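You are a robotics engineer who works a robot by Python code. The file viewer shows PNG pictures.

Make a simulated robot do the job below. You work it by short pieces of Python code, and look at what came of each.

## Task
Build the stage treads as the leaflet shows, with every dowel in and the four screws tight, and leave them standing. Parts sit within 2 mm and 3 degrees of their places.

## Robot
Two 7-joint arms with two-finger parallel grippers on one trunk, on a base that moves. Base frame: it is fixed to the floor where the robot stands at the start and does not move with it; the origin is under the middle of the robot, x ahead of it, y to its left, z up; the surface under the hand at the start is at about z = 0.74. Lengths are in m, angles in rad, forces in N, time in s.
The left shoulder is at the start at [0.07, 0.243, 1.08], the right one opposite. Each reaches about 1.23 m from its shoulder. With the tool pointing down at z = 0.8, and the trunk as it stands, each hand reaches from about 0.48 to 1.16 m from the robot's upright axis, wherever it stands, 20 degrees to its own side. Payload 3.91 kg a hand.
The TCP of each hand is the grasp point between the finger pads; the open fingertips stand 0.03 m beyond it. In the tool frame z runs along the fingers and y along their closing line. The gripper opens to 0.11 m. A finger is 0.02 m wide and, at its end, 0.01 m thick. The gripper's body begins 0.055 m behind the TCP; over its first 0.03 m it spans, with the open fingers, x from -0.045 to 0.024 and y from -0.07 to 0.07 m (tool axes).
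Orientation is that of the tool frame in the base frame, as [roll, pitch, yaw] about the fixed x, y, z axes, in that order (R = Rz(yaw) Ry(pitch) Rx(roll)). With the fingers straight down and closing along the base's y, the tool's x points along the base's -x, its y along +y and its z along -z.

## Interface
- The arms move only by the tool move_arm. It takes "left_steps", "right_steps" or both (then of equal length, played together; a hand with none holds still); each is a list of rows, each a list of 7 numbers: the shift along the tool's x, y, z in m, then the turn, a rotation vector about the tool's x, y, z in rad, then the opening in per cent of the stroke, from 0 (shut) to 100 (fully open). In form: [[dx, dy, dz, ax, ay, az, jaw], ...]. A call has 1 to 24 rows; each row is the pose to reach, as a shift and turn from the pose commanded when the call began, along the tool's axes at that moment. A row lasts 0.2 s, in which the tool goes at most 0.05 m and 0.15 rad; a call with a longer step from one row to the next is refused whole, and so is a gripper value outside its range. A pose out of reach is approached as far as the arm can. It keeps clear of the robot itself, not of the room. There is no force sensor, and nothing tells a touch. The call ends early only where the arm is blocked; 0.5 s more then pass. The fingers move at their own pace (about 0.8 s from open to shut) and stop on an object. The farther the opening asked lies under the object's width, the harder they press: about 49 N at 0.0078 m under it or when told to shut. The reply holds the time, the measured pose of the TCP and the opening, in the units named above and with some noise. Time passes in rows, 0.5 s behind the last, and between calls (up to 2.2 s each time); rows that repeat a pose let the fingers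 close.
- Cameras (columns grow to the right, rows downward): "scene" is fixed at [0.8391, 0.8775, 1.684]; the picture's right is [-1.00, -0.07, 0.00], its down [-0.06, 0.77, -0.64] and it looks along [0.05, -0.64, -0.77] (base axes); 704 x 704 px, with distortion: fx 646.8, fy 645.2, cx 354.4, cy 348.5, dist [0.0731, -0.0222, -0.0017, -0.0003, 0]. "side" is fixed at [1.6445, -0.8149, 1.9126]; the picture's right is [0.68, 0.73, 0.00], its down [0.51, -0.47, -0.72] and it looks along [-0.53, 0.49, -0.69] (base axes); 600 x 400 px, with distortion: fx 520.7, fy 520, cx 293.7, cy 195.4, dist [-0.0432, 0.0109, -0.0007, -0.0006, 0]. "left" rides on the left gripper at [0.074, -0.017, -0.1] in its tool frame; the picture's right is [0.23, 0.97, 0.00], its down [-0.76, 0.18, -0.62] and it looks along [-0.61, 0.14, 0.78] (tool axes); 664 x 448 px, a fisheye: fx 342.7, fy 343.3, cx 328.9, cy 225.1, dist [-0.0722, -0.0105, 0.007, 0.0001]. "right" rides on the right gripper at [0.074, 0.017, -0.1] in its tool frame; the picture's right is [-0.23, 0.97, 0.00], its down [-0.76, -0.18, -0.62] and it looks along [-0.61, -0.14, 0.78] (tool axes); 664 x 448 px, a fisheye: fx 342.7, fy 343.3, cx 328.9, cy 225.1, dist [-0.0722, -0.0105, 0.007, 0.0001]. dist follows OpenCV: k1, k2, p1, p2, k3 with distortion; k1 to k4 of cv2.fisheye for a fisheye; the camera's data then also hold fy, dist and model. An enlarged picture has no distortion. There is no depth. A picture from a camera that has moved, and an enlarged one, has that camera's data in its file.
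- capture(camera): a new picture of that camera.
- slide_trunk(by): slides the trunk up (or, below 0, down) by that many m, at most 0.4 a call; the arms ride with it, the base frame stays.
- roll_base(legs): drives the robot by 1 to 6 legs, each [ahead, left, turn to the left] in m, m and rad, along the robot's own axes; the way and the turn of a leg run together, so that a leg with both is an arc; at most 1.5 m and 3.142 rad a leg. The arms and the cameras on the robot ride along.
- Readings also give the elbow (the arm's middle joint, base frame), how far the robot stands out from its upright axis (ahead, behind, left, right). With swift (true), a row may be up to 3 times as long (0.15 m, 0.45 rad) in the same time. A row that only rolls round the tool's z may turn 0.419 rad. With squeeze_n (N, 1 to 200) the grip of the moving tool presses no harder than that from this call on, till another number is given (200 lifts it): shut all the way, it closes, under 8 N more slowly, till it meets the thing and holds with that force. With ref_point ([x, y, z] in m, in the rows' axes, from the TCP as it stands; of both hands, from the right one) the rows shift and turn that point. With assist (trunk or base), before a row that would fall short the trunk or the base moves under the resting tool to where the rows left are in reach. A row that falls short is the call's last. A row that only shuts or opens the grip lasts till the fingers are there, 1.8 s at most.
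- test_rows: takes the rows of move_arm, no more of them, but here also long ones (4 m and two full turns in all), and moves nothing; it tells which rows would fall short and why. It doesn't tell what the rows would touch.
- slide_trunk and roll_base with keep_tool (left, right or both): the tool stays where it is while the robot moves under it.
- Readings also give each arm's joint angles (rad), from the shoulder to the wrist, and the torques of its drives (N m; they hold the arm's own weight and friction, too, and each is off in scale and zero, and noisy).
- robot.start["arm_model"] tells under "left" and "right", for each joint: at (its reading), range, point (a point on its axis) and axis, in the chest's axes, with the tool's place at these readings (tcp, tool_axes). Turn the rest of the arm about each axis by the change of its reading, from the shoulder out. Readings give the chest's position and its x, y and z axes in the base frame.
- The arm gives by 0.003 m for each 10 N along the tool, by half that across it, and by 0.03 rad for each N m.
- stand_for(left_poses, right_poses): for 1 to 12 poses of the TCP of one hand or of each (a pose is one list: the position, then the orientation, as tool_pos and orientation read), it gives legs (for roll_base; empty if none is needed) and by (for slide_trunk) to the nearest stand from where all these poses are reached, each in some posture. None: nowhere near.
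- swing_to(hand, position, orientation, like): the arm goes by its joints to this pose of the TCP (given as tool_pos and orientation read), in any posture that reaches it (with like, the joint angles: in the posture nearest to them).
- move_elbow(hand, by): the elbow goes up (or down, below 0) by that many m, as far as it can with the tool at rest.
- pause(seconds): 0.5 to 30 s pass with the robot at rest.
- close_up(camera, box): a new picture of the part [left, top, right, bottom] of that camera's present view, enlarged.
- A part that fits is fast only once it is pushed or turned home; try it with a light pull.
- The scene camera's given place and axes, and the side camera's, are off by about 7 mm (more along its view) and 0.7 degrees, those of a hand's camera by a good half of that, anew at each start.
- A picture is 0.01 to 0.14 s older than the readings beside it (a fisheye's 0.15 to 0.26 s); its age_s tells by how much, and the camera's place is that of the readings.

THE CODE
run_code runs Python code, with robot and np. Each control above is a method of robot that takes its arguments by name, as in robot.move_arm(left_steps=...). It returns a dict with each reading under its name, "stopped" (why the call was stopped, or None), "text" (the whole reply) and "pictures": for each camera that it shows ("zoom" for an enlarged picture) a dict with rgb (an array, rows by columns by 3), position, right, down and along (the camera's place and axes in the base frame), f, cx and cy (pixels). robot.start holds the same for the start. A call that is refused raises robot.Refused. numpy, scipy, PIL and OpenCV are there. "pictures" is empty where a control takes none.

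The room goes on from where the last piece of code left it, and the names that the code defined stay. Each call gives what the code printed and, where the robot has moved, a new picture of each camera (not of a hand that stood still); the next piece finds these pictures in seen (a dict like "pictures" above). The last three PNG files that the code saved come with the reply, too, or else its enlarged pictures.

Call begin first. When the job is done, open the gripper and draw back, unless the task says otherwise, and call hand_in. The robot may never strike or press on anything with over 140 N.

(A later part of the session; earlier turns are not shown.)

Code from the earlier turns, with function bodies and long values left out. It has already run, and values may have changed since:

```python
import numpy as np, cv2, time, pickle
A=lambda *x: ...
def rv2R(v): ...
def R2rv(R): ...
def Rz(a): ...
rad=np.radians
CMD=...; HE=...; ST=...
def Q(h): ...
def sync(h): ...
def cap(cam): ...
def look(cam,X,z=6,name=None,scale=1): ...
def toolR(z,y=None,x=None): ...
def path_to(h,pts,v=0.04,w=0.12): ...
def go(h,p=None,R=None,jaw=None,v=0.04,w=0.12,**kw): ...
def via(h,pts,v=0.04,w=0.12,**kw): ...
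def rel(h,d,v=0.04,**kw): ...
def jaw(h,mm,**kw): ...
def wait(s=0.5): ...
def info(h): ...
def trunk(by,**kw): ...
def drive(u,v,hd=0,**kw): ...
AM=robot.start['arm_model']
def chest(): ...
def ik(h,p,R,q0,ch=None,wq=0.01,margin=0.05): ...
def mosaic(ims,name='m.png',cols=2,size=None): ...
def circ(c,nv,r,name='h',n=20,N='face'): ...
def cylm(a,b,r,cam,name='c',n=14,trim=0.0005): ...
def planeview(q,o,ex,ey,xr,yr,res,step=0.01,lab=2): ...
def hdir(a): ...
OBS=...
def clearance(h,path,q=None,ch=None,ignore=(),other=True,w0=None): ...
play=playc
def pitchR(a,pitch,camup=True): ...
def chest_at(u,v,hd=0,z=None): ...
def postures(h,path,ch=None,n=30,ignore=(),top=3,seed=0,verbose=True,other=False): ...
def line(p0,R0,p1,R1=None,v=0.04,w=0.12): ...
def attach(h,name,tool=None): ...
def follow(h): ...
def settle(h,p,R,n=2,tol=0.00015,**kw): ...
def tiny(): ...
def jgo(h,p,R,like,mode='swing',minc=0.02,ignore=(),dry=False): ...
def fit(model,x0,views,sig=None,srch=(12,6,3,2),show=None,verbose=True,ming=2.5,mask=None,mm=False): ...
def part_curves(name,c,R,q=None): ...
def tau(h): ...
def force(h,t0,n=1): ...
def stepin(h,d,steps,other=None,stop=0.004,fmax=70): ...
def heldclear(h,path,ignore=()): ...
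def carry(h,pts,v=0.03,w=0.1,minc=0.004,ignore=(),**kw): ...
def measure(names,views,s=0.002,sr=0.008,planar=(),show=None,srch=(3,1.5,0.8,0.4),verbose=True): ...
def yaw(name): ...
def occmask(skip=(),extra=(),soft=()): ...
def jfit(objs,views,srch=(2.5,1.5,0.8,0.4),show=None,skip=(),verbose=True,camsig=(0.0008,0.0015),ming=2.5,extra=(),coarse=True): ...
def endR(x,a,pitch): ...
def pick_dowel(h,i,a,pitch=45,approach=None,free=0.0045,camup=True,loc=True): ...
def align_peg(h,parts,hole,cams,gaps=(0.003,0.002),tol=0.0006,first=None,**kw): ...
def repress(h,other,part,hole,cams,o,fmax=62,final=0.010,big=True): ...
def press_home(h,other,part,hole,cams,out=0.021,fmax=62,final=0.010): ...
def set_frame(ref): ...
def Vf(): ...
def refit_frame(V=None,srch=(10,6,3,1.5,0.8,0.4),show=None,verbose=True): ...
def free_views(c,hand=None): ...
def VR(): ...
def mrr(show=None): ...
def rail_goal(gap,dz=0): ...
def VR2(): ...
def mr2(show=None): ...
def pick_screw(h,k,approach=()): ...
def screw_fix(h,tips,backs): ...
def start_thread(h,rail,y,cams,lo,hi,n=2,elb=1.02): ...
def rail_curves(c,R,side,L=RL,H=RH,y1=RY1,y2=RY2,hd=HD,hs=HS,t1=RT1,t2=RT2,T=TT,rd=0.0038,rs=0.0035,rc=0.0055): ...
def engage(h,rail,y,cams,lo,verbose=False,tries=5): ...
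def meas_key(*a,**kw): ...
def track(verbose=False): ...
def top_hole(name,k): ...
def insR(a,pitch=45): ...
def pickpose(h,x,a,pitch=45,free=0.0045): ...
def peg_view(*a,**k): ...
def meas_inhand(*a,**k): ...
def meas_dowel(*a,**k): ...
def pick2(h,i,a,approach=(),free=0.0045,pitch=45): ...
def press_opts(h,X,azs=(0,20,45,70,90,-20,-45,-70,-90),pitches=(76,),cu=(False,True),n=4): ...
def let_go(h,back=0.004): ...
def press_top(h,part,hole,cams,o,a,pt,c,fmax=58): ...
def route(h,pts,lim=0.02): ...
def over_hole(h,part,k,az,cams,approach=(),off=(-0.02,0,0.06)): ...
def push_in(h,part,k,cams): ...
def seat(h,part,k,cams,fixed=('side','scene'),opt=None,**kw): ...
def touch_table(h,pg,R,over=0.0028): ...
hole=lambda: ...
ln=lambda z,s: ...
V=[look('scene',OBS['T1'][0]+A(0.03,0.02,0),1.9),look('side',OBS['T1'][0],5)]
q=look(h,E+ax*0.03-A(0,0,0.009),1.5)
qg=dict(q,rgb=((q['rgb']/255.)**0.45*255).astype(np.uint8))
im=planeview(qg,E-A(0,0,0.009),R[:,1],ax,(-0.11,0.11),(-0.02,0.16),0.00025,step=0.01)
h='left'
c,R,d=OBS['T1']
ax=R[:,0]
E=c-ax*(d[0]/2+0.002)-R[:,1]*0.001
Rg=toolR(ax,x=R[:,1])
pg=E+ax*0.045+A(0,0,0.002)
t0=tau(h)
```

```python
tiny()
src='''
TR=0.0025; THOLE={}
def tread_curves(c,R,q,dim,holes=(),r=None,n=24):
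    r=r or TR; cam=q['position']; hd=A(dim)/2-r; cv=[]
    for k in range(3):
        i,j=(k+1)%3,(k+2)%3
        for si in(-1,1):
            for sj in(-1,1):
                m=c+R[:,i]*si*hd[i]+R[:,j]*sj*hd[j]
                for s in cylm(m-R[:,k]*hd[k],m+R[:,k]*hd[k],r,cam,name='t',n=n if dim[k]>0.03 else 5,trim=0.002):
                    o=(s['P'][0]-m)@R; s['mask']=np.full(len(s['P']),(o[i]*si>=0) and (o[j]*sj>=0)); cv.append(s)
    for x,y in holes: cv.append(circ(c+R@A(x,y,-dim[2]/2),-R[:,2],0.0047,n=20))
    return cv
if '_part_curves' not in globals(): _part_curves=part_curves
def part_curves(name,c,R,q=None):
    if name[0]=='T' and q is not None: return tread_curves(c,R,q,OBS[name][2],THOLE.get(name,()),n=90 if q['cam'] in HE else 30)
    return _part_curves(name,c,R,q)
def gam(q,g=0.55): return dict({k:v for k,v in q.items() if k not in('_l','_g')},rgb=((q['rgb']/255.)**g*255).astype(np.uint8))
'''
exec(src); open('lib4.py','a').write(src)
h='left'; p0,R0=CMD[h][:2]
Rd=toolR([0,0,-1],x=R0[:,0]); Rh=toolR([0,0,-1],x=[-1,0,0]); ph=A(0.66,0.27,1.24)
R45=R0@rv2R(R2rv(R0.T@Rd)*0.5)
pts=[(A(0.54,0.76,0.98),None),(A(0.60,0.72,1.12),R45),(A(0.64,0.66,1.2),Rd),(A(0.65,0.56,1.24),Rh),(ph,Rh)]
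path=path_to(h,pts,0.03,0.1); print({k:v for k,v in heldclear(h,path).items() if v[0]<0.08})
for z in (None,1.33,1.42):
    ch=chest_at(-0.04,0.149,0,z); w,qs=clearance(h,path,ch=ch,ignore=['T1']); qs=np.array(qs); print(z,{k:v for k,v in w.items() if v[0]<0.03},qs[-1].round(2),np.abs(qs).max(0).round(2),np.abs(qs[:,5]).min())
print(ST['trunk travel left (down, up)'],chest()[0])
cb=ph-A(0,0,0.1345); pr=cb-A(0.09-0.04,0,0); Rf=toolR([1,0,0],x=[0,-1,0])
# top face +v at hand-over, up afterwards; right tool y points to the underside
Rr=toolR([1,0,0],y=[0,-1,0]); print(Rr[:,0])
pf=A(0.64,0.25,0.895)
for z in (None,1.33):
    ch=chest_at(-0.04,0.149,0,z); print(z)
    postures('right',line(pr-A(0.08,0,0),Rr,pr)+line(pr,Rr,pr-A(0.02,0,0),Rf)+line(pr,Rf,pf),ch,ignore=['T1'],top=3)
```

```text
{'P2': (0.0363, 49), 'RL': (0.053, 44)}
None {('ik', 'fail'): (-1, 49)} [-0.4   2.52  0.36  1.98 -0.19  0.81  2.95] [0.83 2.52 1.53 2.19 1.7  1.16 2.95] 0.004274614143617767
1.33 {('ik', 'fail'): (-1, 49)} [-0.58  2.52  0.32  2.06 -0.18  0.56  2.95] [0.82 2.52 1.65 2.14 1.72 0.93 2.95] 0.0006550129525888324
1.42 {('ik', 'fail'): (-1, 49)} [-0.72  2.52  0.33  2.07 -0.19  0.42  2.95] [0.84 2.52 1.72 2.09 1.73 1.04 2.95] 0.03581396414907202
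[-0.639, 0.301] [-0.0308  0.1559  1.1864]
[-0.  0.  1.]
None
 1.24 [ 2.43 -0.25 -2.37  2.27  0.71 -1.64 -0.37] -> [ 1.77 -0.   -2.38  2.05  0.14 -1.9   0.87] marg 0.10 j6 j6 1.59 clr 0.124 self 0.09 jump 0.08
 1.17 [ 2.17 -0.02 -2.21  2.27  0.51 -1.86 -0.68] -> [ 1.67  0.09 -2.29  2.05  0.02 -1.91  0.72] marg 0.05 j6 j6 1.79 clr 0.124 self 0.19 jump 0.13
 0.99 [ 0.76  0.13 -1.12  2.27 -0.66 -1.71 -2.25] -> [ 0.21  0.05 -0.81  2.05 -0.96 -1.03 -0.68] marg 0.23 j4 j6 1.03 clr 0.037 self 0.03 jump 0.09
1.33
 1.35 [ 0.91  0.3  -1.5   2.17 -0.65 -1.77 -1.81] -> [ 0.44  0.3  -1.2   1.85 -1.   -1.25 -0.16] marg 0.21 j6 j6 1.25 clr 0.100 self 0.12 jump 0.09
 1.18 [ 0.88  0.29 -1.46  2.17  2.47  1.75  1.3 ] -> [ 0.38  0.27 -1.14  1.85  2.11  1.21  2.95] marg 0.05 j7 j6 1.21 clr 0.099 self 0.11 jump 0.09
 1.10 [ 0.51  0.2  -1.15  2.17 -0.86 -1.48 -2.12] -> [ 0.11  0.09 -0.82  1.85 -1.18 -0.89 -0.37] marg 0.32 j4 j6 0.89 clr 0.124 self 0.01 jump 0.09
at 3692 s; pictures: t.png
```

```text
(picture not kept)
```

```python
tiny()
lo,hi=A(AM['left']['range']).T
def track_ik(h,path,q,ch):
    qs=[]
    for s in path:
        q,e=ik(h,s[0],s[1],q,ch); qs.append(q)
        if e>0.002: return None
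    return np.array(qs)
def flatR(az,pitch): return pitchR(rad(az),pitch)@Rz(-np.pi/2)
print(flatR(-15,0)[:,0],flatR(-15,0)[:,1])
p0,R0=CMD['left'][:2]; res=[]; t=time.time()
for zc in (1.19,1.33):
  ch=chest_at(-0.04,0.149,0,zc)
  for az in (-50,-70):
    for pt in (30,50):
      for c in (A(0.62,0.36,1.12),A(0.68,0.40,1.16),A(0.58,0.30,1.05)):
        for sg in (1,-1):
            R1=flatR(az,pt); ph=c-R1[:,2]*0.1345; pm=A(0.64,0.68,max(ph[2]-0.05,1.1)); Rm=flatR(az,10)
            path=line(p0,R0,A(0.58,0.74,1.0),R0)+line(A(0.58,0.74,1.0),R0,pm,Rm)+line(pm,Rm,pm,R1)+[(pm,R1@Rz(sg*np.pi*i/12),None) for i in range(1,13)]+line(pm,R1@Rz(np.pi),ph)
            qs=track_ik('left',path,Q('left'),ch)
            if qs is None: continue
            mg=np.minimum(qs-lo,hi-qs).min(); res.append((round(min(mg,0.4)+min(np.abs(qs[:,5]).min(),0.5),2),zc,az,pt,c,sg,round(mg,2),round(np.abs(qs[:,5]).min(),2),qs[-1].round(2)))
res.sort(key=lambda r:-r[0]); print(time.time()-t)
for r in res[:14]: print(r)
```

```text
[0.2588 0.9659 0.    ] [-0. -0.  1.]
4.94777774810791
(np.float64(0.55), 1.33, -70, 30, array([0.68, 0.4 , 1.16]), 1, np.float64(0.05), np.float64(0.55), array([-0.44,  2.26,  0.01,  2.02, -2.69, -0.64, -0.46]))
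(np.float64(0.54), 1.33, -70, 30, array([0.62, 0.36, 1.12]), 1, np.float64(0.05), np.float64(0.49), array([-0.43,  2.19, -0.  ,  2.18, -2.69, -0.49, -0.53]))
(np.float64(0.47), 1.19, -70, 30, array([0.62, 0.36, 1.12]), 1, np.float64(0.05), np.float64(0.42), array([-0.17,  2.34, -0.07,  2.17, -2.67, -0.64, -0.33]))
(np.float64(0.46), 1.19, -70, 30, array([0.68, 0.4 , 1.16]), 1, np.float64(0.05), np.float64(0.41), array([-0.23,  2.38, -0.04,  1.99, -2.69, -0.78, -0.27]))
(np.float64(0.46), 1.19, -70, 30, array([0.58, 0.3 , 1.05]), 1, np.float64(0.05), np.float64(0.41), array([-0.29,  2.25,  0.02,  2.32, -2.64, -0.41, -0.44]))
(np.float64(0.39), 1.19, -50, 30, array([0.68, 0.4 , 1.16]), 1, np.float64(0.05), np.float64(0.34), array([-0.06,  2.31, -0.07,  2.21, -2.69, -0.34, -0.08]))
(np.float64(0.23), 1.19, -50, 30, array([0.62, 0.36, 1.12]), 1, np.float64(0.05), np.float64(0.18), array([-0.02,  2.25, -0.09,  2.38, -2.67, -0.18, -0.14]))
(np.float64(0.21), 1.33, -50, 30, array([0.68, 0.4 , 1.16]), 1, np.float64(0.05), np.float64(0.16), array([-0.29,  2.1 , -0.01,  2.25, -2.71, -0.16, -0.3 ]))
(np.float64(0.17), 1.33, -50, 50, array([0.62, 0.36, 1.12]), 1, np.float64(0.05), np.float64(0.12), array([-0.32,  2.52,  0.  ,  2.35, -2.75, -0.12,  0.01]))
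(np.float64(0.07), 1.33, -50, 50, array([0.58, 0.3 , 1.05]), 1, np.float64(0.05), np.float64(0.02), array([-0.52,  2.4 ,  0.19,  2.46, -2.63,  0.17, -0.16]))
(np.float64(0.06), 1.33, -50, 30, array([0.62, 0.36, 1.12]), 1, np.float64(0.05), np.float64(0.01), array([-0.31,  1.99, -0.01,  2.4 , -2.72,  0.01, -0.38]))
at 3692 s; pictures: t.png
```

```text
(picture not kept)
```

```python
tiny()
h='left'; p0,R0=CMD[h][:2]
R1=flatR(-20,0); p1=A(0.53,0.77,0.95)
for sg in (1,-1):
    path=path_to(h,[(p1,R1)])+[(p1,R1@Rz(sg*np.pi*i/24),None) for i in range(1,25)]
    w,qs=clearance(h,path,ignore=['T1']); qs=np.array(qs); print(sg,{k:v for k,v in w.items() if v[0]<0.04},qs[-1].round(2),np.minimum(qs-lo,hi-qs).min().round(2),{k:v for k,v in heldclear(h,path).items() if v[0]<0.08})
R2=R1@Rz(np.pi); p2=A(0.53,0.74,1.02); cb=p2+R2[:,2]*0.1345; pr=cb+R2[:,0]*0.049
for ys in(1,-1):
    Rr=toolR(-R2[:,0],y=[0,0,ys]); print('y',ys,'x',Rr[:,0].round(2),pr)
    for sg in (1,-1):
        pm=A(0.60,0.42,1.13); Rm=toolR(hdir(rad(30)),y=[0,0,ys])
        path=line(pr-Rr[:,2]*0.09,Rr,pr)+line(pr,Rr,pm,Rm)+[(pm,Rm@Rz(sg*np.pi*i/12),None) for i in range(1,13)]+line(pm,Rm@Rz(np.pi),A(0.60,0.25,1.0),toolR([1,0,0],y=[0,0,-ys]))
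        print(' sg',sg); postures('right',path,chest_at(-0.04,0.149,0,1.25),ignore=['T1'],top=2,n=14)
```

```text
1 {} [ 0.95  1.83 -1.58  2.09 -1.8  -0.6  -1.54] 0.42 {}
-1 {('ik', 'fail'): (-1, 15)} [ 2.27  2.13 -2.46  2.09 -0.25  0.21  2.95] 0.05 {}
y 1 x [-0.94  0.34  0.  ] [0.6396 0.648  1.02  ]
 sg 1
 1.12 [ 1.56 -0.03 -2.    1.65 -0.73 -0.62 -2.35] -> [ 0.41  0.2  -1.04  2.15 -0.88 -1.34 -0.58] marg 0.27 j2 j6 0.58 clr 0.030 self 0.10 jump 0.17
 0.48 [ 1.3   0.05 -1.72  1.65 -0.59 -0.44 -2.81] -> [ 0.16  0.01 -0.82  2.15 -0.96 -1.08 -0.79] marg 0.05 j7 j6 0.41 clr 0.032 self 0.01 jump 0.17
 sg -1
 0.74 [ 1.06  0.05 -1.47  1.65 -0.22 -0.33  2.84] -> [ 1.87 -0.05 -2.37  2.15  0.25 -1.96  0.93] marg 0.05 j6 j6 0.31 clr 0.027 self 0.20 jump 0.17
 0.46 [ 0.75 -0.03 -1.14  1.65  0.46 -0.38  1.8 ] -> [ 1.22  0.33 -1.79  2.15 -0.44 -1.88  0.08] marg 0.13 j6 j6 0.36 clr 0.030 self -0.00 jump 0.17
y -1 x [ 0.94 -0.34  0.  ] [0.6396 0.648  1.02  ]
 sg 1
 0.68 [ 1.35  0.04 -1.78  1.65 -0.64 -0.47  0.44] -> [ 0.15  0.   -0.81  2.15 -0.96 -1.06  2.34] marg 0.29 j2 j6 0.44 clr 0.031 self 0.00 jump 0.17
 -0.90 [ 0.62 -0.1  -1.    1.65  0.62 -0.46 -1.67] -> [-0.14 -0.35 -0.57  2.15 -0.94 -0.66  1.96] marg 0.05 j2 j6 0.43 clr 0.091 self -0.19 jump 0.26
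 sg -1
 1.02 [ 1.35  0.04 -1.78  1.65 -0.64 -0.47  0.44] -> [ 2.04 -0.25 -2.51  2.15  0.48 -1.85 -1.93] marg 0.05 j2 j6 0.44 clr 0.110 self 0.10 jump 0.26
 0.74 [ 1.04  0.05 -1.45  1.65 -0.17 -0.33 -0.38] -> [ 1.87 -0.05 -2.38  2.15  0.26 -1.96 -2.21] marg 0.05 j6 j6 0.31 clr 0.028 self 0.20 jump 0.17
at 3692 s; pictures: t.png
```

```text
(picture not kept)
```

```python
tiny()
h='left'
for bv,zc,az,p2 in ((0.36,1.38,-30,A(0.56,0.72,0.98)),(0.36,1.42,-35,A(0.58,0.70,1.0)),(0.30,1.36,-35,A(0.58,0.70,1.0))):
    ch=chest_at(-0.04,bv,0,zc); R2=flatR(az,0)@Rz(np.pi); print('---',bv,zc,az)
    q,e=ik(h,p2,R2,A(0.95,1.83,-1.58,2.09,-1.8,-0.6,-1.54),ch); print('left',q.round(2),e)
    cb=p2+R2[:,2]*0.1345; pr=cb+R2[:,0]*0.049
    for ys in(1,-1):
        Rr=toolR(-R2[:,0],y=[0,0,ys])
        for sg in (1,-1):
            pm=A(0.56,0.42,1.12); Rm=toolR(hdir(rad(25)),y=[0,0,ys])
            path=line(pr-Rr[:,2]*0.09,Rr,pr)+line(pr,Rr,pm,Rm)+[(pm,Rm@Rz(sg*np.pi*i/12),None) for i in range(1,13)]+line(pm,Rm@Rz(np.pi),A(0.64,0.25,0.9),toolR([1,0,0],y=[0,0,-ys]))
            print(' y',ys,'sg',sg,end=''); postures('right',path,ch,ignore=['T1'],top=1,n=12)
```

```text
--- 0.36 1.38 -30
left [ 0.91  1.36 -1.77  2.11 -1.52 -0.74 -2.12] 1.5574122804758487e-06
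 y 1 sg 1 1.13 [ 1.28  0.37 -2.04  1.83  2.1   0.73  0.73] -> [ 0.    0.41 -0.65  1.96  2.04  0.75  2.95] marg 0.05 j7 j6 0.71 clr 0.076 self 0.14 jump 0.21
 y 1 sg -1 1.10 [ 1.28  0.37 -2.04  1.83  2.1   0.73  0.73] -> [ 1.43  0.39 -2.51  1.96  2.73  1.82 -2.3 ] marg 0.05 j3 j6 0.71 clr 0.076 self 0.20 jump 0.26
 y -1 sg 1 1.18 [ 1.3   0.36 -2.07  1.83  2.1   0.75 -2.39] -> [ 0.25  0.61 -0.99  1.96  2.1   1.02  0.  ] marg 0.10 j7 j6 0.73 clr 0.076 self 0.17 jump 0.21
 y -1 sg -1 1.10 [ 1.19  0.41 -1.94  1.83 -1.05 -0.65  0.66] -> [ 1.43  0.39 -2.51  1.96 -0.41 -1.82 -2.3 ] marg 0.05 j3 j6 0.63 clr 0.076 self 0.20 jump 0.26
--- 0.36 1.42 -35
left [ 0.91  1.3  -1.75  2.03 -1.63 -0.69 -2.02] 1.5485443718521886e-06
 y 1 sg 1 1.12 [ 1.1   0.45 -1.87  1.83 -1.03 -0.66 -2.58] -> [ 0.17  0.56 -0.92  1.89 -1.13 -0.94  0.04] marg 0.05 j7 j6 0.65 clr 0.095 self 0.14 jump 0.21
 y 1 sg -1 1.18 [ 0.67  0.46 -1.34  1.83  2.28  0.32  0.05] -> [ 1.18  0.55 -2.24  1.89  2.5   1.68 -2.51] marg 0.24 j4 j6 0.33 clr 0.095 self 0.20 jump 0.21
 y -1 sg 1 1.19 [ 1.28  0.38 -2.09  1.83  2.13  0.83 -2.43] -> [ 0.27  0.61 -1.05  1.89  2.05  1.04  0.1 ] marg 0.12 j7 j6 0.80 clr 0.095 self 0.17 jump 0.21
 y -1 sg -1 1.10 [ 1.17  0.43 -1.95  1.83 -1.03 -0.73  0.62] -> [ 1.37  0.38 -2.51  1.89 -0.44 -1.81 -2.28] marg 0.05 j3 j6 0.71 clr 0.095 self 0.20 jump 0.26
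--- 0.3 1.36 -35
left [ 0.94  1.44 -1.69  2.07 -1.75 -0.61 -1.83] 1.1513354894864298e-05
 y 1 sg 1 1.15 [ 1.27  0.33 -1.96  1.85  2.31  0.78  0.54] -> [ 0.12  0.4  -0.82  1.96  2.07  0.9   2.94] marg 0.07 j7 j6 0.75 clr 0.095 self 0.10 jump 0.20
 y 1 sg -1 1.13 [ 0.7   0.36 -1.31  1.85 -0.52 -0.39  2.85] -> [ 1.27  0.46 -2.23  1.96 -0.53 -1.75  0.57] marg 0.15 j7 j6 0.39 clr 0.095 self 0.19 jump 0.20
 y -1 sg 1 1.21 [ 1.38  0.28 -2.09  1.85  2.31  0.87 -2.49] -> [ 0.26  0.5  -0.99  1.96  2.11  1.05 -0.11] marg 0.13 j7 j6 0.84 clr 0.095 self 0.14 jump 0.20
 y -1 sg -1 1.10 [ 1.22  0.35 -1.9   1.85 -0.83 -0.74  0.48] -> [ 1.48  0.26 -2.52  1.96 -0.28 -1.87 -2.28] marg 0.05 j3 j6 0.71 clr 0.095 self 0.20 jump 0.27
at 3692 s; pictures: t.png
```

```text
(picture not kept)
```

```python
tiny()
h='left'
R1=flatR(-20,0); p1=A(0.53,0.77,0.92)
carry(h,[(p1,R1)]); wait(0.6); q0=cap(h)
play({h:[(p1,R1@Rz(np.pi*i/36),None) for i in range(1,10)]},ignore=['T1']); follow(h); wait(1.0); q1=cap(h)
play({h:[(p1,R1@Rz(np.pi*i/36),None) for i in range(10,19)]},ignore=['T1']); follow(h); wait(1.0); q2=cap(h); info(h)
V=[gam(look('scene',OBS['T1'][0],1.7)),gam(look('side',OBS['T1'][0],4))]
mosaic([gam(q0),gam(q1),gam(q2)],'a.png',3,520)
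measure(['T1'],V,show='m.png',s=0.003,sr=0.02,srch=(8,5,3,1.5,0.8,0.4))
```

```text
left p [0.531  0.7661 0.9206] z [ 0.939 -0.343 -0.003] x [ 0.003 -0.003  1.   ] w 17.9 err [ 1.  -3.9  0.6] [ 3.  3. -1.] q [ 0.76  1.8  -1.47  2.08 -1.76 -0.69 -0.02] elb [-0.03  0.93  1.25]
inl [(111, 119), (87, 111)] | d [-0.3, -3.3, 0.0, -4.5, -2.7, -2.1] | sd [0.16, 0.13, 0.21]
at 3700 s; pictures: scene, left, side, t.png, a.png, m.png
```

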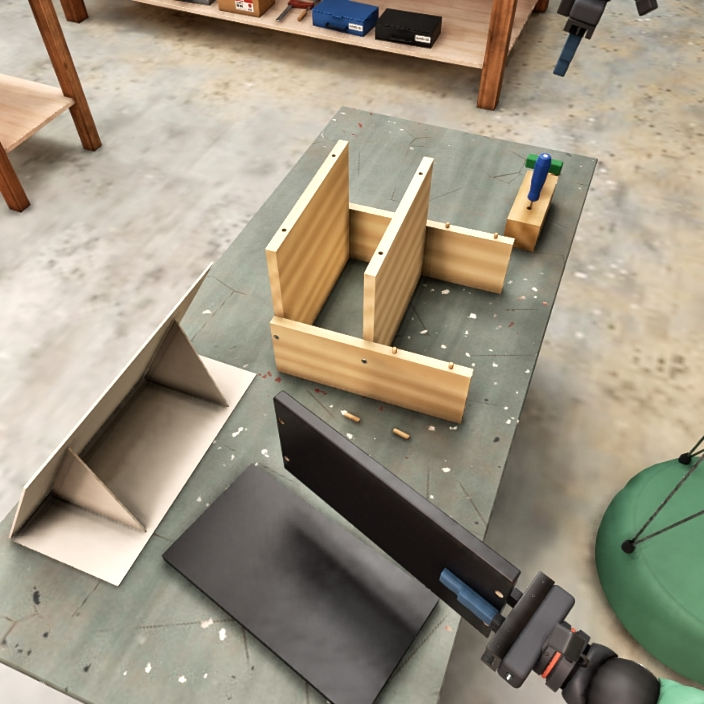

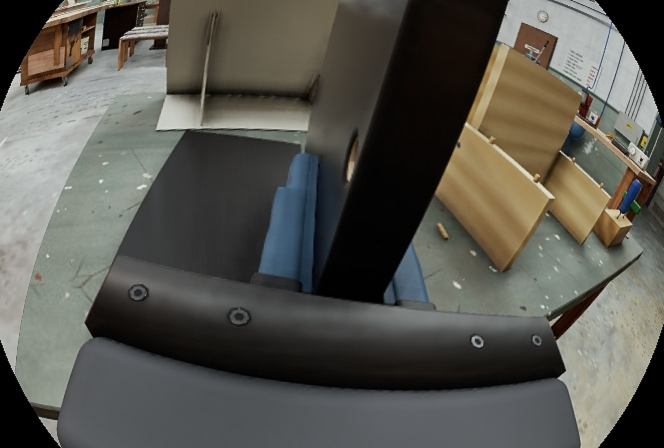

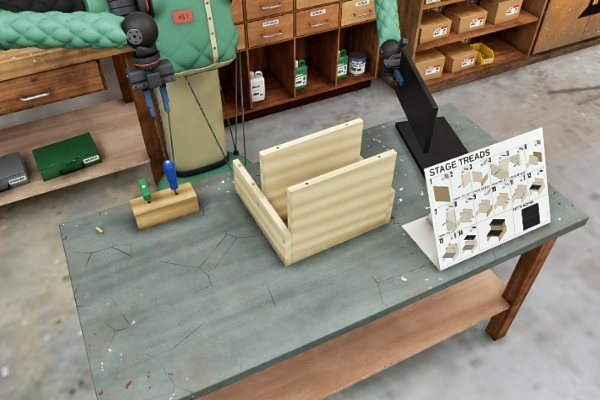

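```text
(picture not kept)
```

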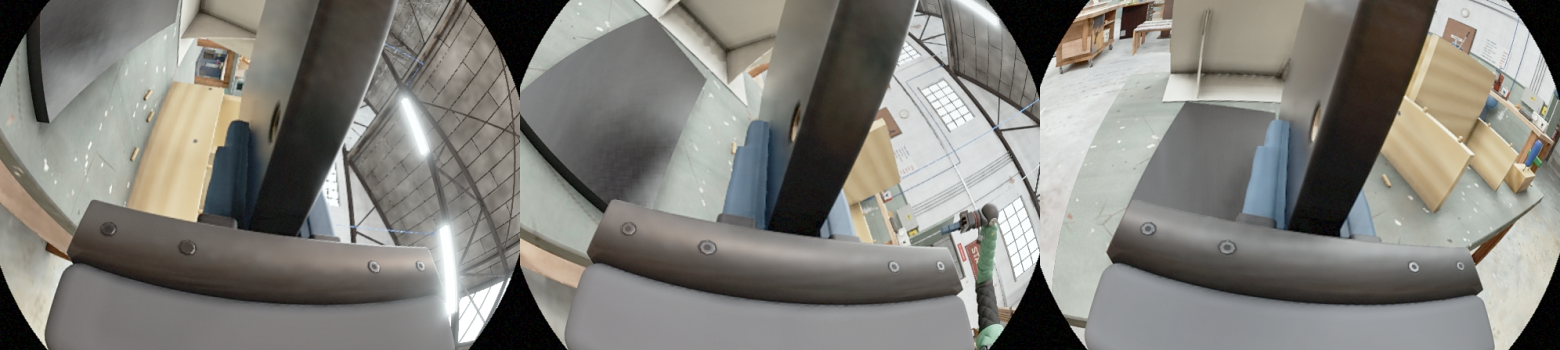

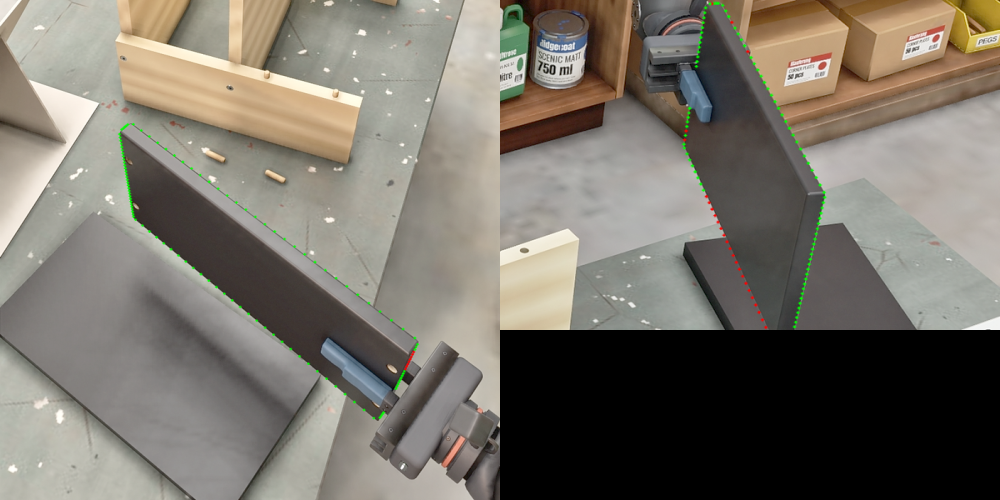

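```python
tiny()
h='left'
play({h:[(p1,R1@Rz(np.pi*i/36),None) for i in range(19,37)]},ignore=['T1']); follow(h)
carry(h,[(A(0.56,0.72,0.95),flatR(-25,0)@Rz(np.pi))]); wait(0.8)
c,R,d=OBS['T1']
V=[gam(look('scene',c,1.8)),gam(look('side',c,4))]
measure(['T1'],V,s=0.003,sr=0.02,srch=(8,5,3,1.5,0.8,0.4)); c,R,d=OBS['T1']
V+=[gam(look('scene',c+R[:,0]*s,4)) for s in(-0.13,0.13)]+[gam(look('side',c+R[:,0]*s,6)) for s in(-0.1,0.1)]
def model(x,q):
    return tread_curves(c+x[:3],rv2R(x[3:6])@R,q,(x[6],x[7],0.018),[(s*x[8],y) for s in(-1,1) for y in x[9:11]],r=x[11],n=50)
x=fit(model,[0,0,0,0,0,0,0.3588,0.178,0.1704,0.0435,-0.0512,0.0025],V,sig=[.002]*3+[.01]*3+[.002,.002,.001,.002,.002,.001],srch=(3,2,1.2,0.6,0.4),mask=occmask(['T1']),mm=True,show='m.png')
print((x*1000).round(2)); TFIT=x
```

```text
inl [(102, 113), (118, 122)] | d [-0.6, -1.3, -2.0, 1.8, 0.3, -4.2] | sd [0.1, 0.11, 0.13]
fit inliers [(224, 261), (215, 270), (97, 102), (108, 128), (106, 134), (151, 170)] sd [0.05 0.04 0.06 0.71 0.48 0.26 0.23 0.22 0.08 0.11 0.11 0.33]
[  0.26  -0.01  -0.66  -0.37  -2.41   0.12 359.94 180.61 171.09  43.43 -51.31   3.99]
at 3706 s; pictures: scene, left, side, t.png, m.png
```

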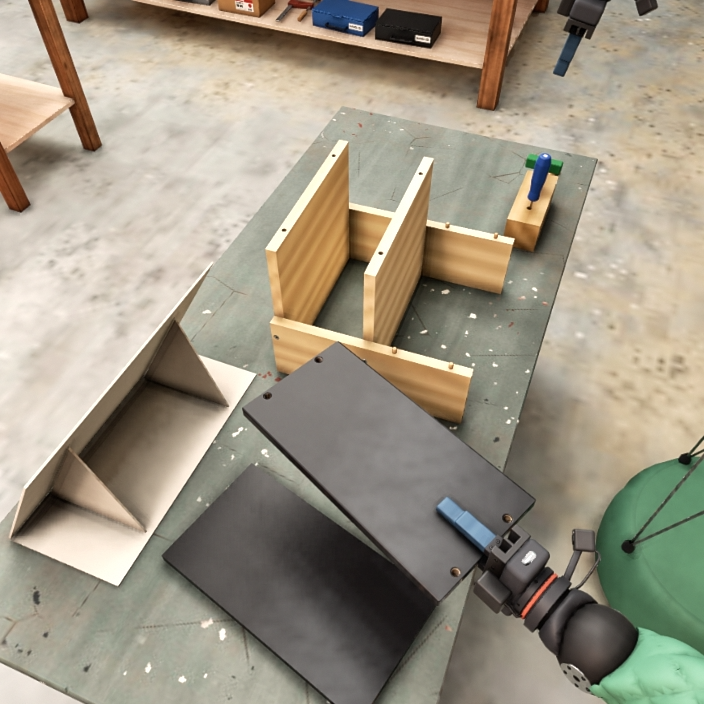

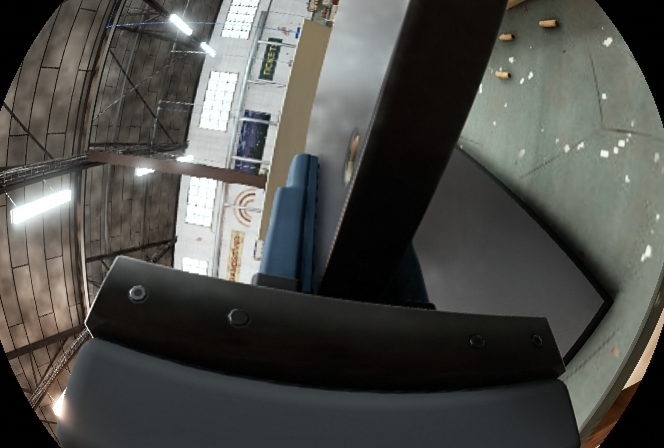

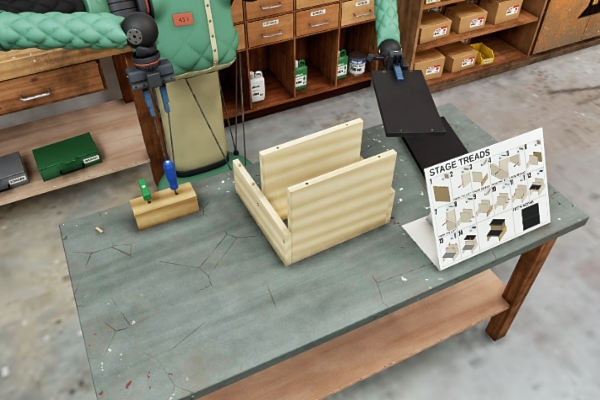

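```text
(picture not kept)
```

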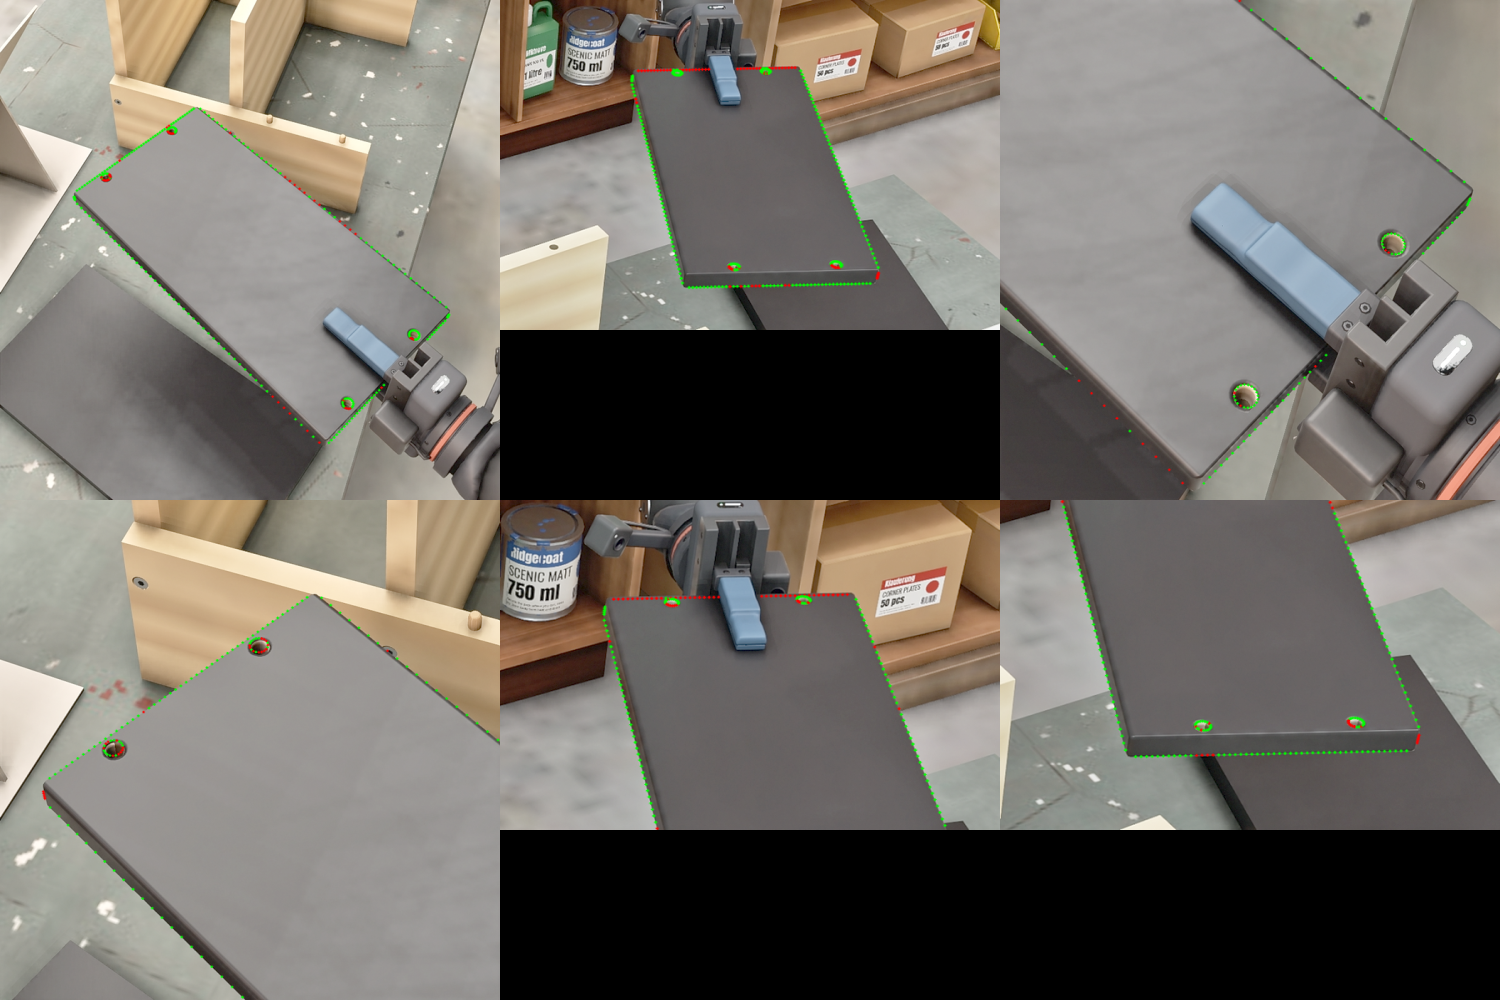

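```python
tiny()
def model(x,q):
    cc=c+x[:3]; RR_=rv2R(x[3:6])@R
    cv=tread_curves(cc,RR_,q,(x[6],x[7],0.018),[],r=x[11],n=50)
    for s in(-1,1):
        for y in x[9:11]: cv.append(circ(cc+RR_@A(s*x[8],y,-0.009),-RR_[:,2],x[12],n=24))
    return cv
V2=V+[gam(look('scene',c+R@A(s*0.17,y,0),6)) for s in(-1,1) for y in(-0.06,0.06)]
x=fit(model,[0,0,0,0,0,0,0.3588,0.178,0.1704,0.0435,-0.0512,0.002,0.0056],V2,sig=[.002]*3+[.01]*3+[.002,.002,.001,.002,.002,.0005,.0005],srch=(1.5,1.0,0.6,0.4),mask=occmask(['T1']),mm=True)
print((x*1000).round(2)); TFIT=x
cc=c+x[:3]; Rn=rv2R(x[3:6])@R; ims=[]
for q,(s,y) in zip(V2[6:],[(s,y) for s in(-1,1) for y in(-0.06,0.06)]):
    ims.append(planeview(q,cc+Rn@A(0,0,-0.009),Rn[:,1],Rn[:,0],(y-0.035,y+0.035),(s*0.172-0.02,s*0.172+0.02),0.0001,step=0.005,lab=1))
mosaic(ims,'m.png',2)
```

```text
fit inliers [(232, 277), (221, 289), (93, 107), (127, 140), (126, 159), (152, 169), (43, 51), (45, 57), (93, 102), (61, 80)] sd [0.03 0.03 0.05 0.6  0.4  0.2  0.15 0.15 0.05 0.07 0.07 0.22 0.03]
[ -0.12   0.17  -0.77  -0.83  -3.31   0.4  358.58 179.32 170.07  43.14 -51.48   1.97   5.07]
at 3706 s; pictures: t.png, m.png
```

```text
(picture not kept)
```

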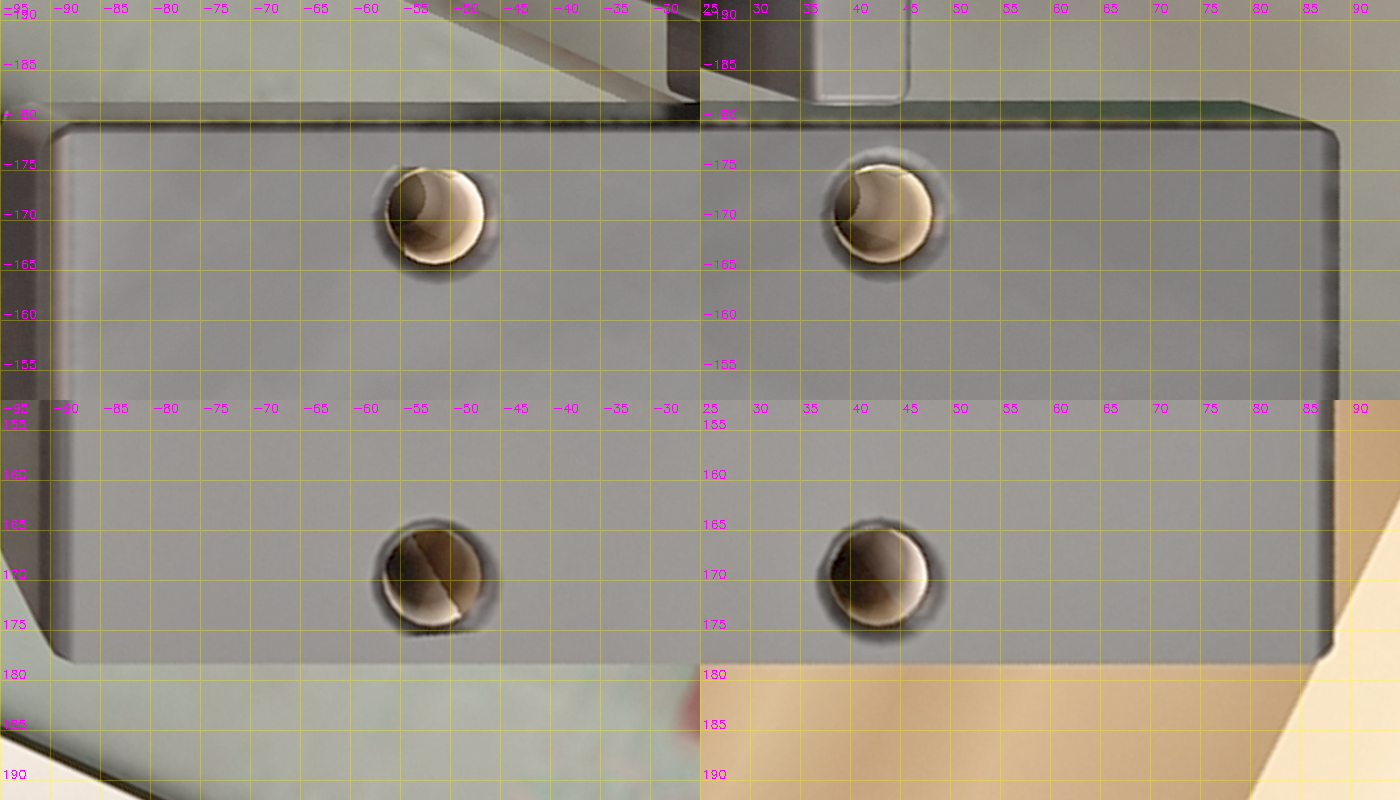

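```python
tiny()
TR=0.002; THOLE['T1']=[(s*0.1703,y) for s in(-1,1) for y in(0.0432,-0.0515)]
s=open('lib4.py').read(); i=s.rindex('def tread_curves'); j=s.index("if '_part_curves'",i); s=s[i:j].replace('0.0047','0.005'); exec(s); open('lib4.py','a').write(s+'TR=0.002\n')
OBS['T1']=(cc,Rn,(0.3588,0.1795,0.018)); attach('left','T1')
zc=chest()[0][2]; trunk(1.42-zc,keep_tool='left'); info('left'); follow('left')
drive(-0.04,0.36,keep_tool='left'); follow('left'); info('left'); print(chest()[0])
R2=flatR(-35,0)@Rz(np.pi); carry('left',[(A(0.58,0.70,1.0),R2)]); info('left')
c,R,d=OBS['T1']; print(c,R); pr=c+R[:,1]*(d[1]/2-0.04); Rr=toolR(-R[:,1],y=R[:,2]); print(pr,Rr)
like=[1.28,0.38,-2.09,1.83,2.13,0.83,-2.43]; info('right')
jgo('right',pr-Rr[:,2]*0.13+A(0,0,0.05),Rr,like,dry=True)
```

```text
left p [0.5604 0.7165 0.9468] z [ 0.907 -0.421 -0.007] x [-0.421 -0.907 -0.002] w 17.9 err [0. 0. 0.] [0. 0. 0.] q [ 0.53  1.6  -1.34  1.96 -1.82 -0.75 -1.65] elb [0.05 0.94 1.3 ]
base [-0.0376  0.3635 -0.0168]
left p [0.564  0.7101 0.9461] z [ 0.903 -0.43  -0.006] x [-0.43  -0.903 -0.001] w 17.9 err [0. 0. 0.] [0. 0. 0.] q [ 0.51  1.39 -1.29  2.2  -1.34 -0.7  -2.33] elb [0.11 1.13 1.2 ]
[-0.0288  0.363   1.3123]
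left p [0.58   0.7008 1.001 ] z [ 0.821 -0.571  0.001] x [-0.571 -0.821 -0.003] w 17.9 err [-0.   0.8  1. ] [ 2. -2.  3.] q [ 0.57  1.44 -1.24  2.21 -1.51 -0.51 -2.1 ] elb [0.11 1.13 1.23]
[0.6899 0.6211 0.9995] [[ 0.8195 -0.5731  0.005 ]
 [-0.5731 -0.8195  0.0003]
 [ 0.0039 -0.0032 -1.    ]]
[0.6614 0.5803 0.9993] [[ 0.8195  0.005   0.5731]
 [-0.5731  0.0003  0.8195]
 [ 0.0039 -1.      0.0032]]
right p [0.6231 0.0861 1.2983] z [ 0.175  0.001 -0.985] x [-0.984  0.01  -0.175] w 28.1 err [-0.1 -0.6 -0.1] [0. 0. 0.] q [ 2.12  1.02 -1.86  2.11 -1.39  1.49 -2.08] elb [ 0.3  -0.33  1.47]
[ 1.48  0.54 -2.06  2.18  2.37  0.84 -2.61] 32 {('hand', 'T1'): (0.062, 31)}
at 3718 s; pictures: scene, right, left, side, t.png
```

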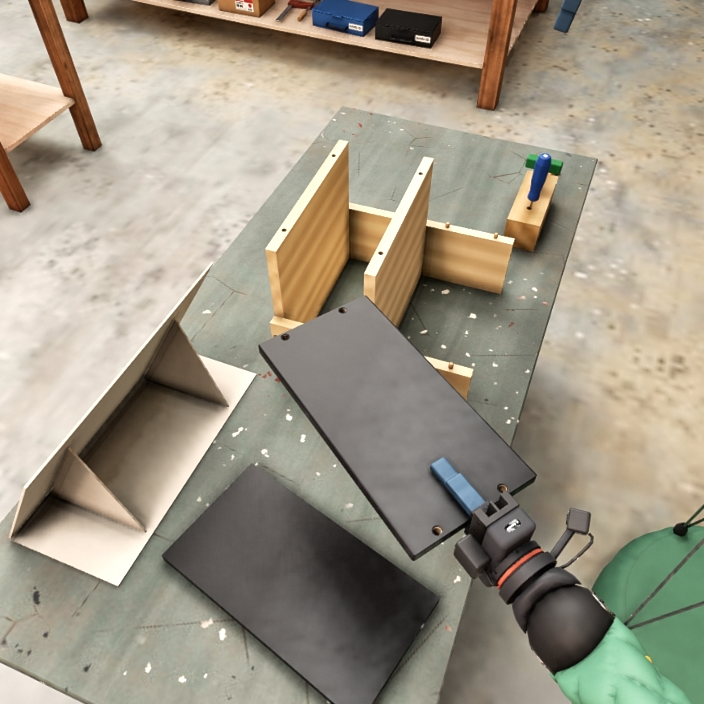

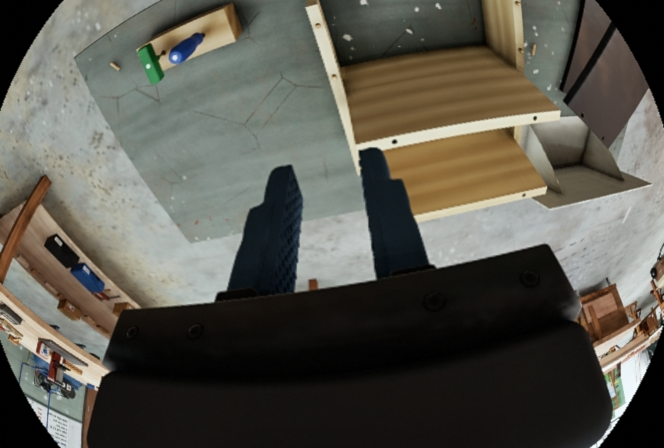

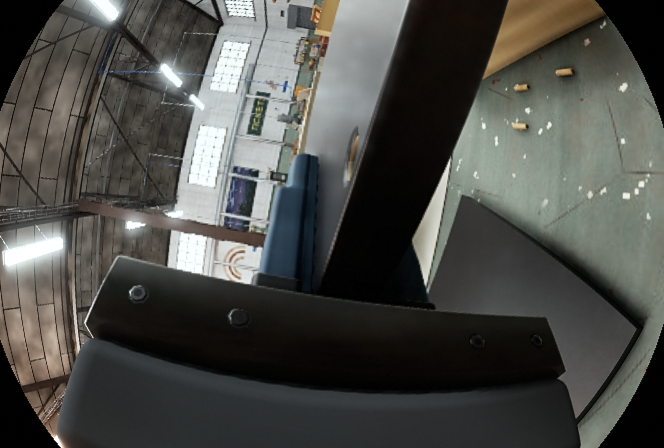

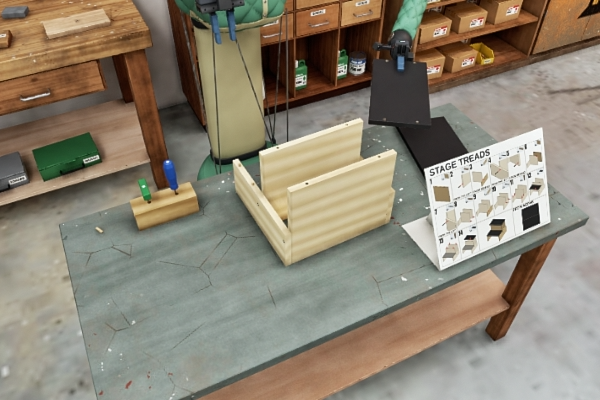

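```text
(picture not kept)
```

```python
tiny()
carry('left',[(A(0.58,0.735,1.05),None)])
trunk(0.12,keep_tool='left'); follow('left'); print(chest()[0]); info('left')
c,R,d=OBS['T1']; pr=c+R[:,1]*(d[1]/2-0.04); Rr=toolR(-R[:,1],y=R[:,2])
ps=A(0.58,0.25,1.2); like=[1.3,0.7,-1.9,2.1,2.2,0.6,-2.3]
jgo('right',ps,Rr,like,dry=True); jgo('right',ps,Rr,like,mode='swing'); info('right')
route('right',[(pr-Rr[:,2]*0.16+A(0,0,0.02),Rr,40),(pr-Rr[:,2]*0.10,Rr),(pr,Rr)])
```

```text
[-0.0273  0.362   1.4316]
left p [0.5793 0.7343 1.0485] z [ 0.818 -0.575 -0.   ] x [-0.575 -0.818 -0.003] w 17.9 err [0. 0. 0.] [0. 0. 0.] q [ 0.54  1.41 -1.31  2.09 -1.73 -0.59 -1.92] elb [0.11 1.13 1.33]
[ 1.43  1.08 -1.96  2.32  2.    0.47 -2.36] 30 {}
right p [0.5798 0.2497 1.2003] z [0.576 0.817 0.002] x [ 0.817 -0.576  0.004] w 28.1 err [-0.2 -0.3  0.3] [-2. -0.  2.] q [ 1.39  1.09 -1.93  2.31  1.97  0.46 -2.35] elb [ 0.3  -0.35  1.37]
route {('hand', 'T1'): (0.014, 11), ('finger', 'T1'): (0.013, 11)} [ 1.21  0.28 -1.91  1.75  2.26  0.72 -2.59] marg 0.22 j6 0.53
at 3728 s; pictures: scene, right, left, side, t.png
```

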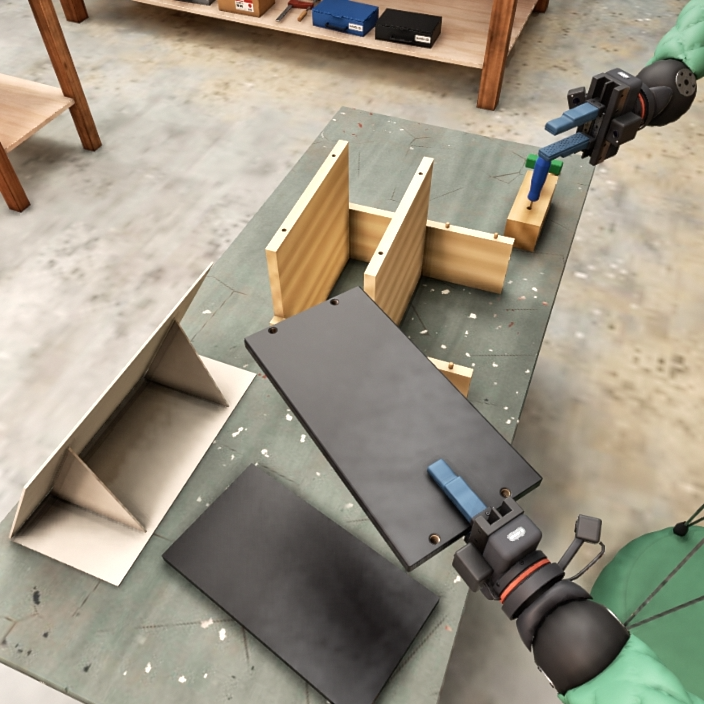

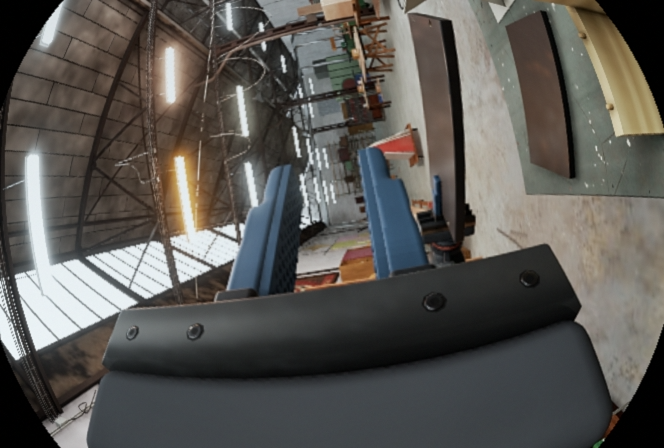

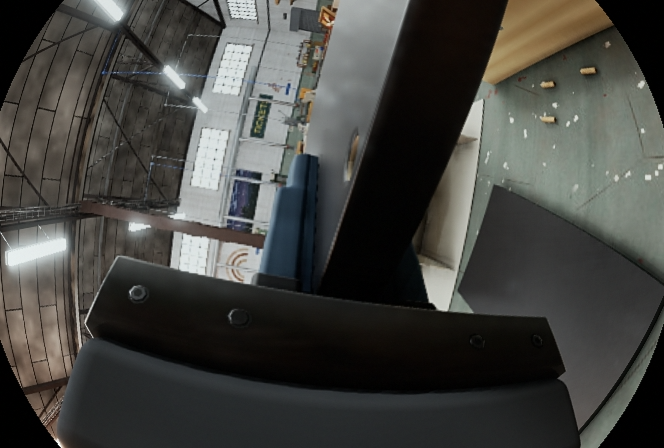

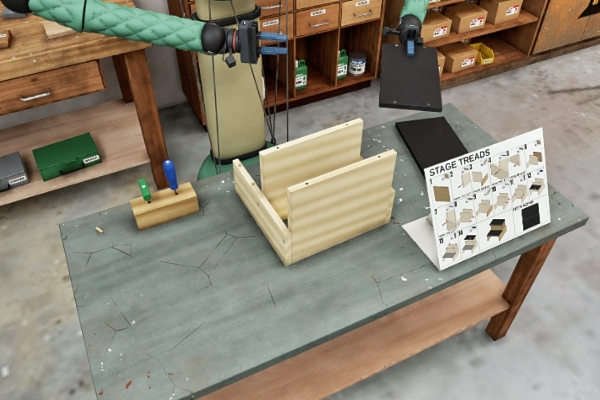

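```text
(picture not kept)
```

```python
tiny()
h='right'
via(h,[(pr-Rr[:,2]*0.16+A(0,0,0.02),Rr,40),(pr-Rr[:,2]*0.10,Rr)]); sync(h); settle(h,pr-Rr[:,2]*0.10,Rr,1); wait(0.8)
c,R,d=OBS['T1']
V=[gam(look('scene',c,1.8)),gam(look('side',c,4)),gam(look(h,c+R[:,1]*0.09,1.8))]
measure(['T1'],V,s=0.002,sr=0.01,srch=(4,2.5,1.5,0.8,0.4),show='m.png'); attach('left','T1')
t,Rt=jfit.tool[h]; c,R,d=OBS['T1']; print('tool in tread frame',(R.T@(t-c)*1000).round(1),(R.T@Rt).round(3))
```

```text
inl [(148, 194), (146, 203), (119, 131)] | d [-0.2, 0.2, 0.6, 3.3, 0.6, -0.1] [-2.3, -2.6, -2.4, -0.0, 0.1, 0.1] | sd [0.09, 0.09, 0.12] [0.79, 0.78, 0.24]
tool in tread frame [ -0.2 154.8   2. ] [[ 1.     0.003 -0.002]
 [-0.002  0.006 -1.   ]
 [-0.003  1.     0.006]]
at 3732 s; pictures: scene, right, side, t.png, m.png
```

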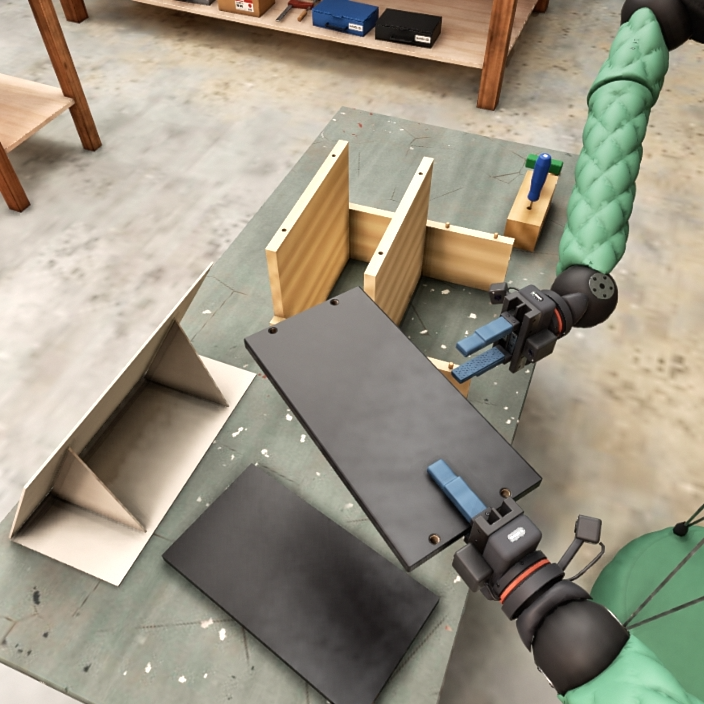

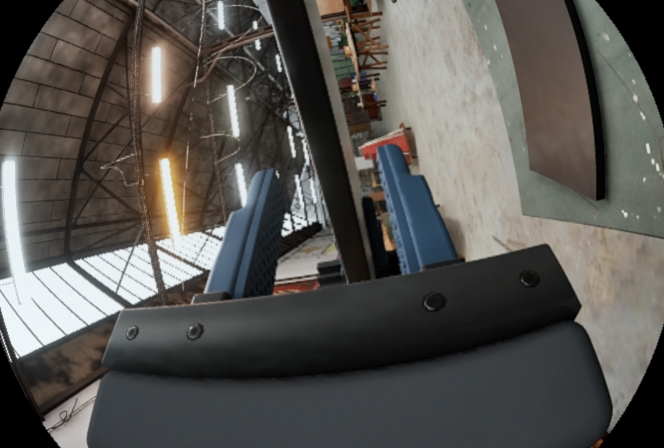

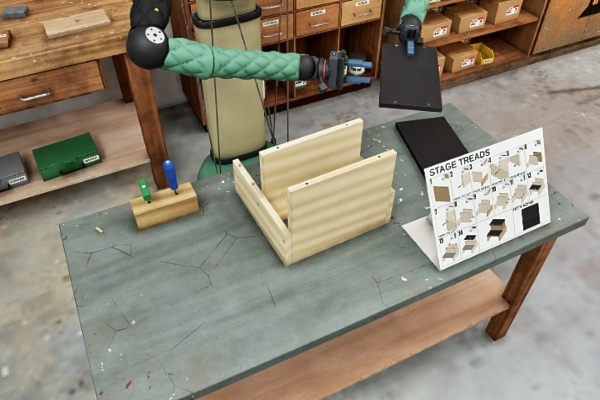

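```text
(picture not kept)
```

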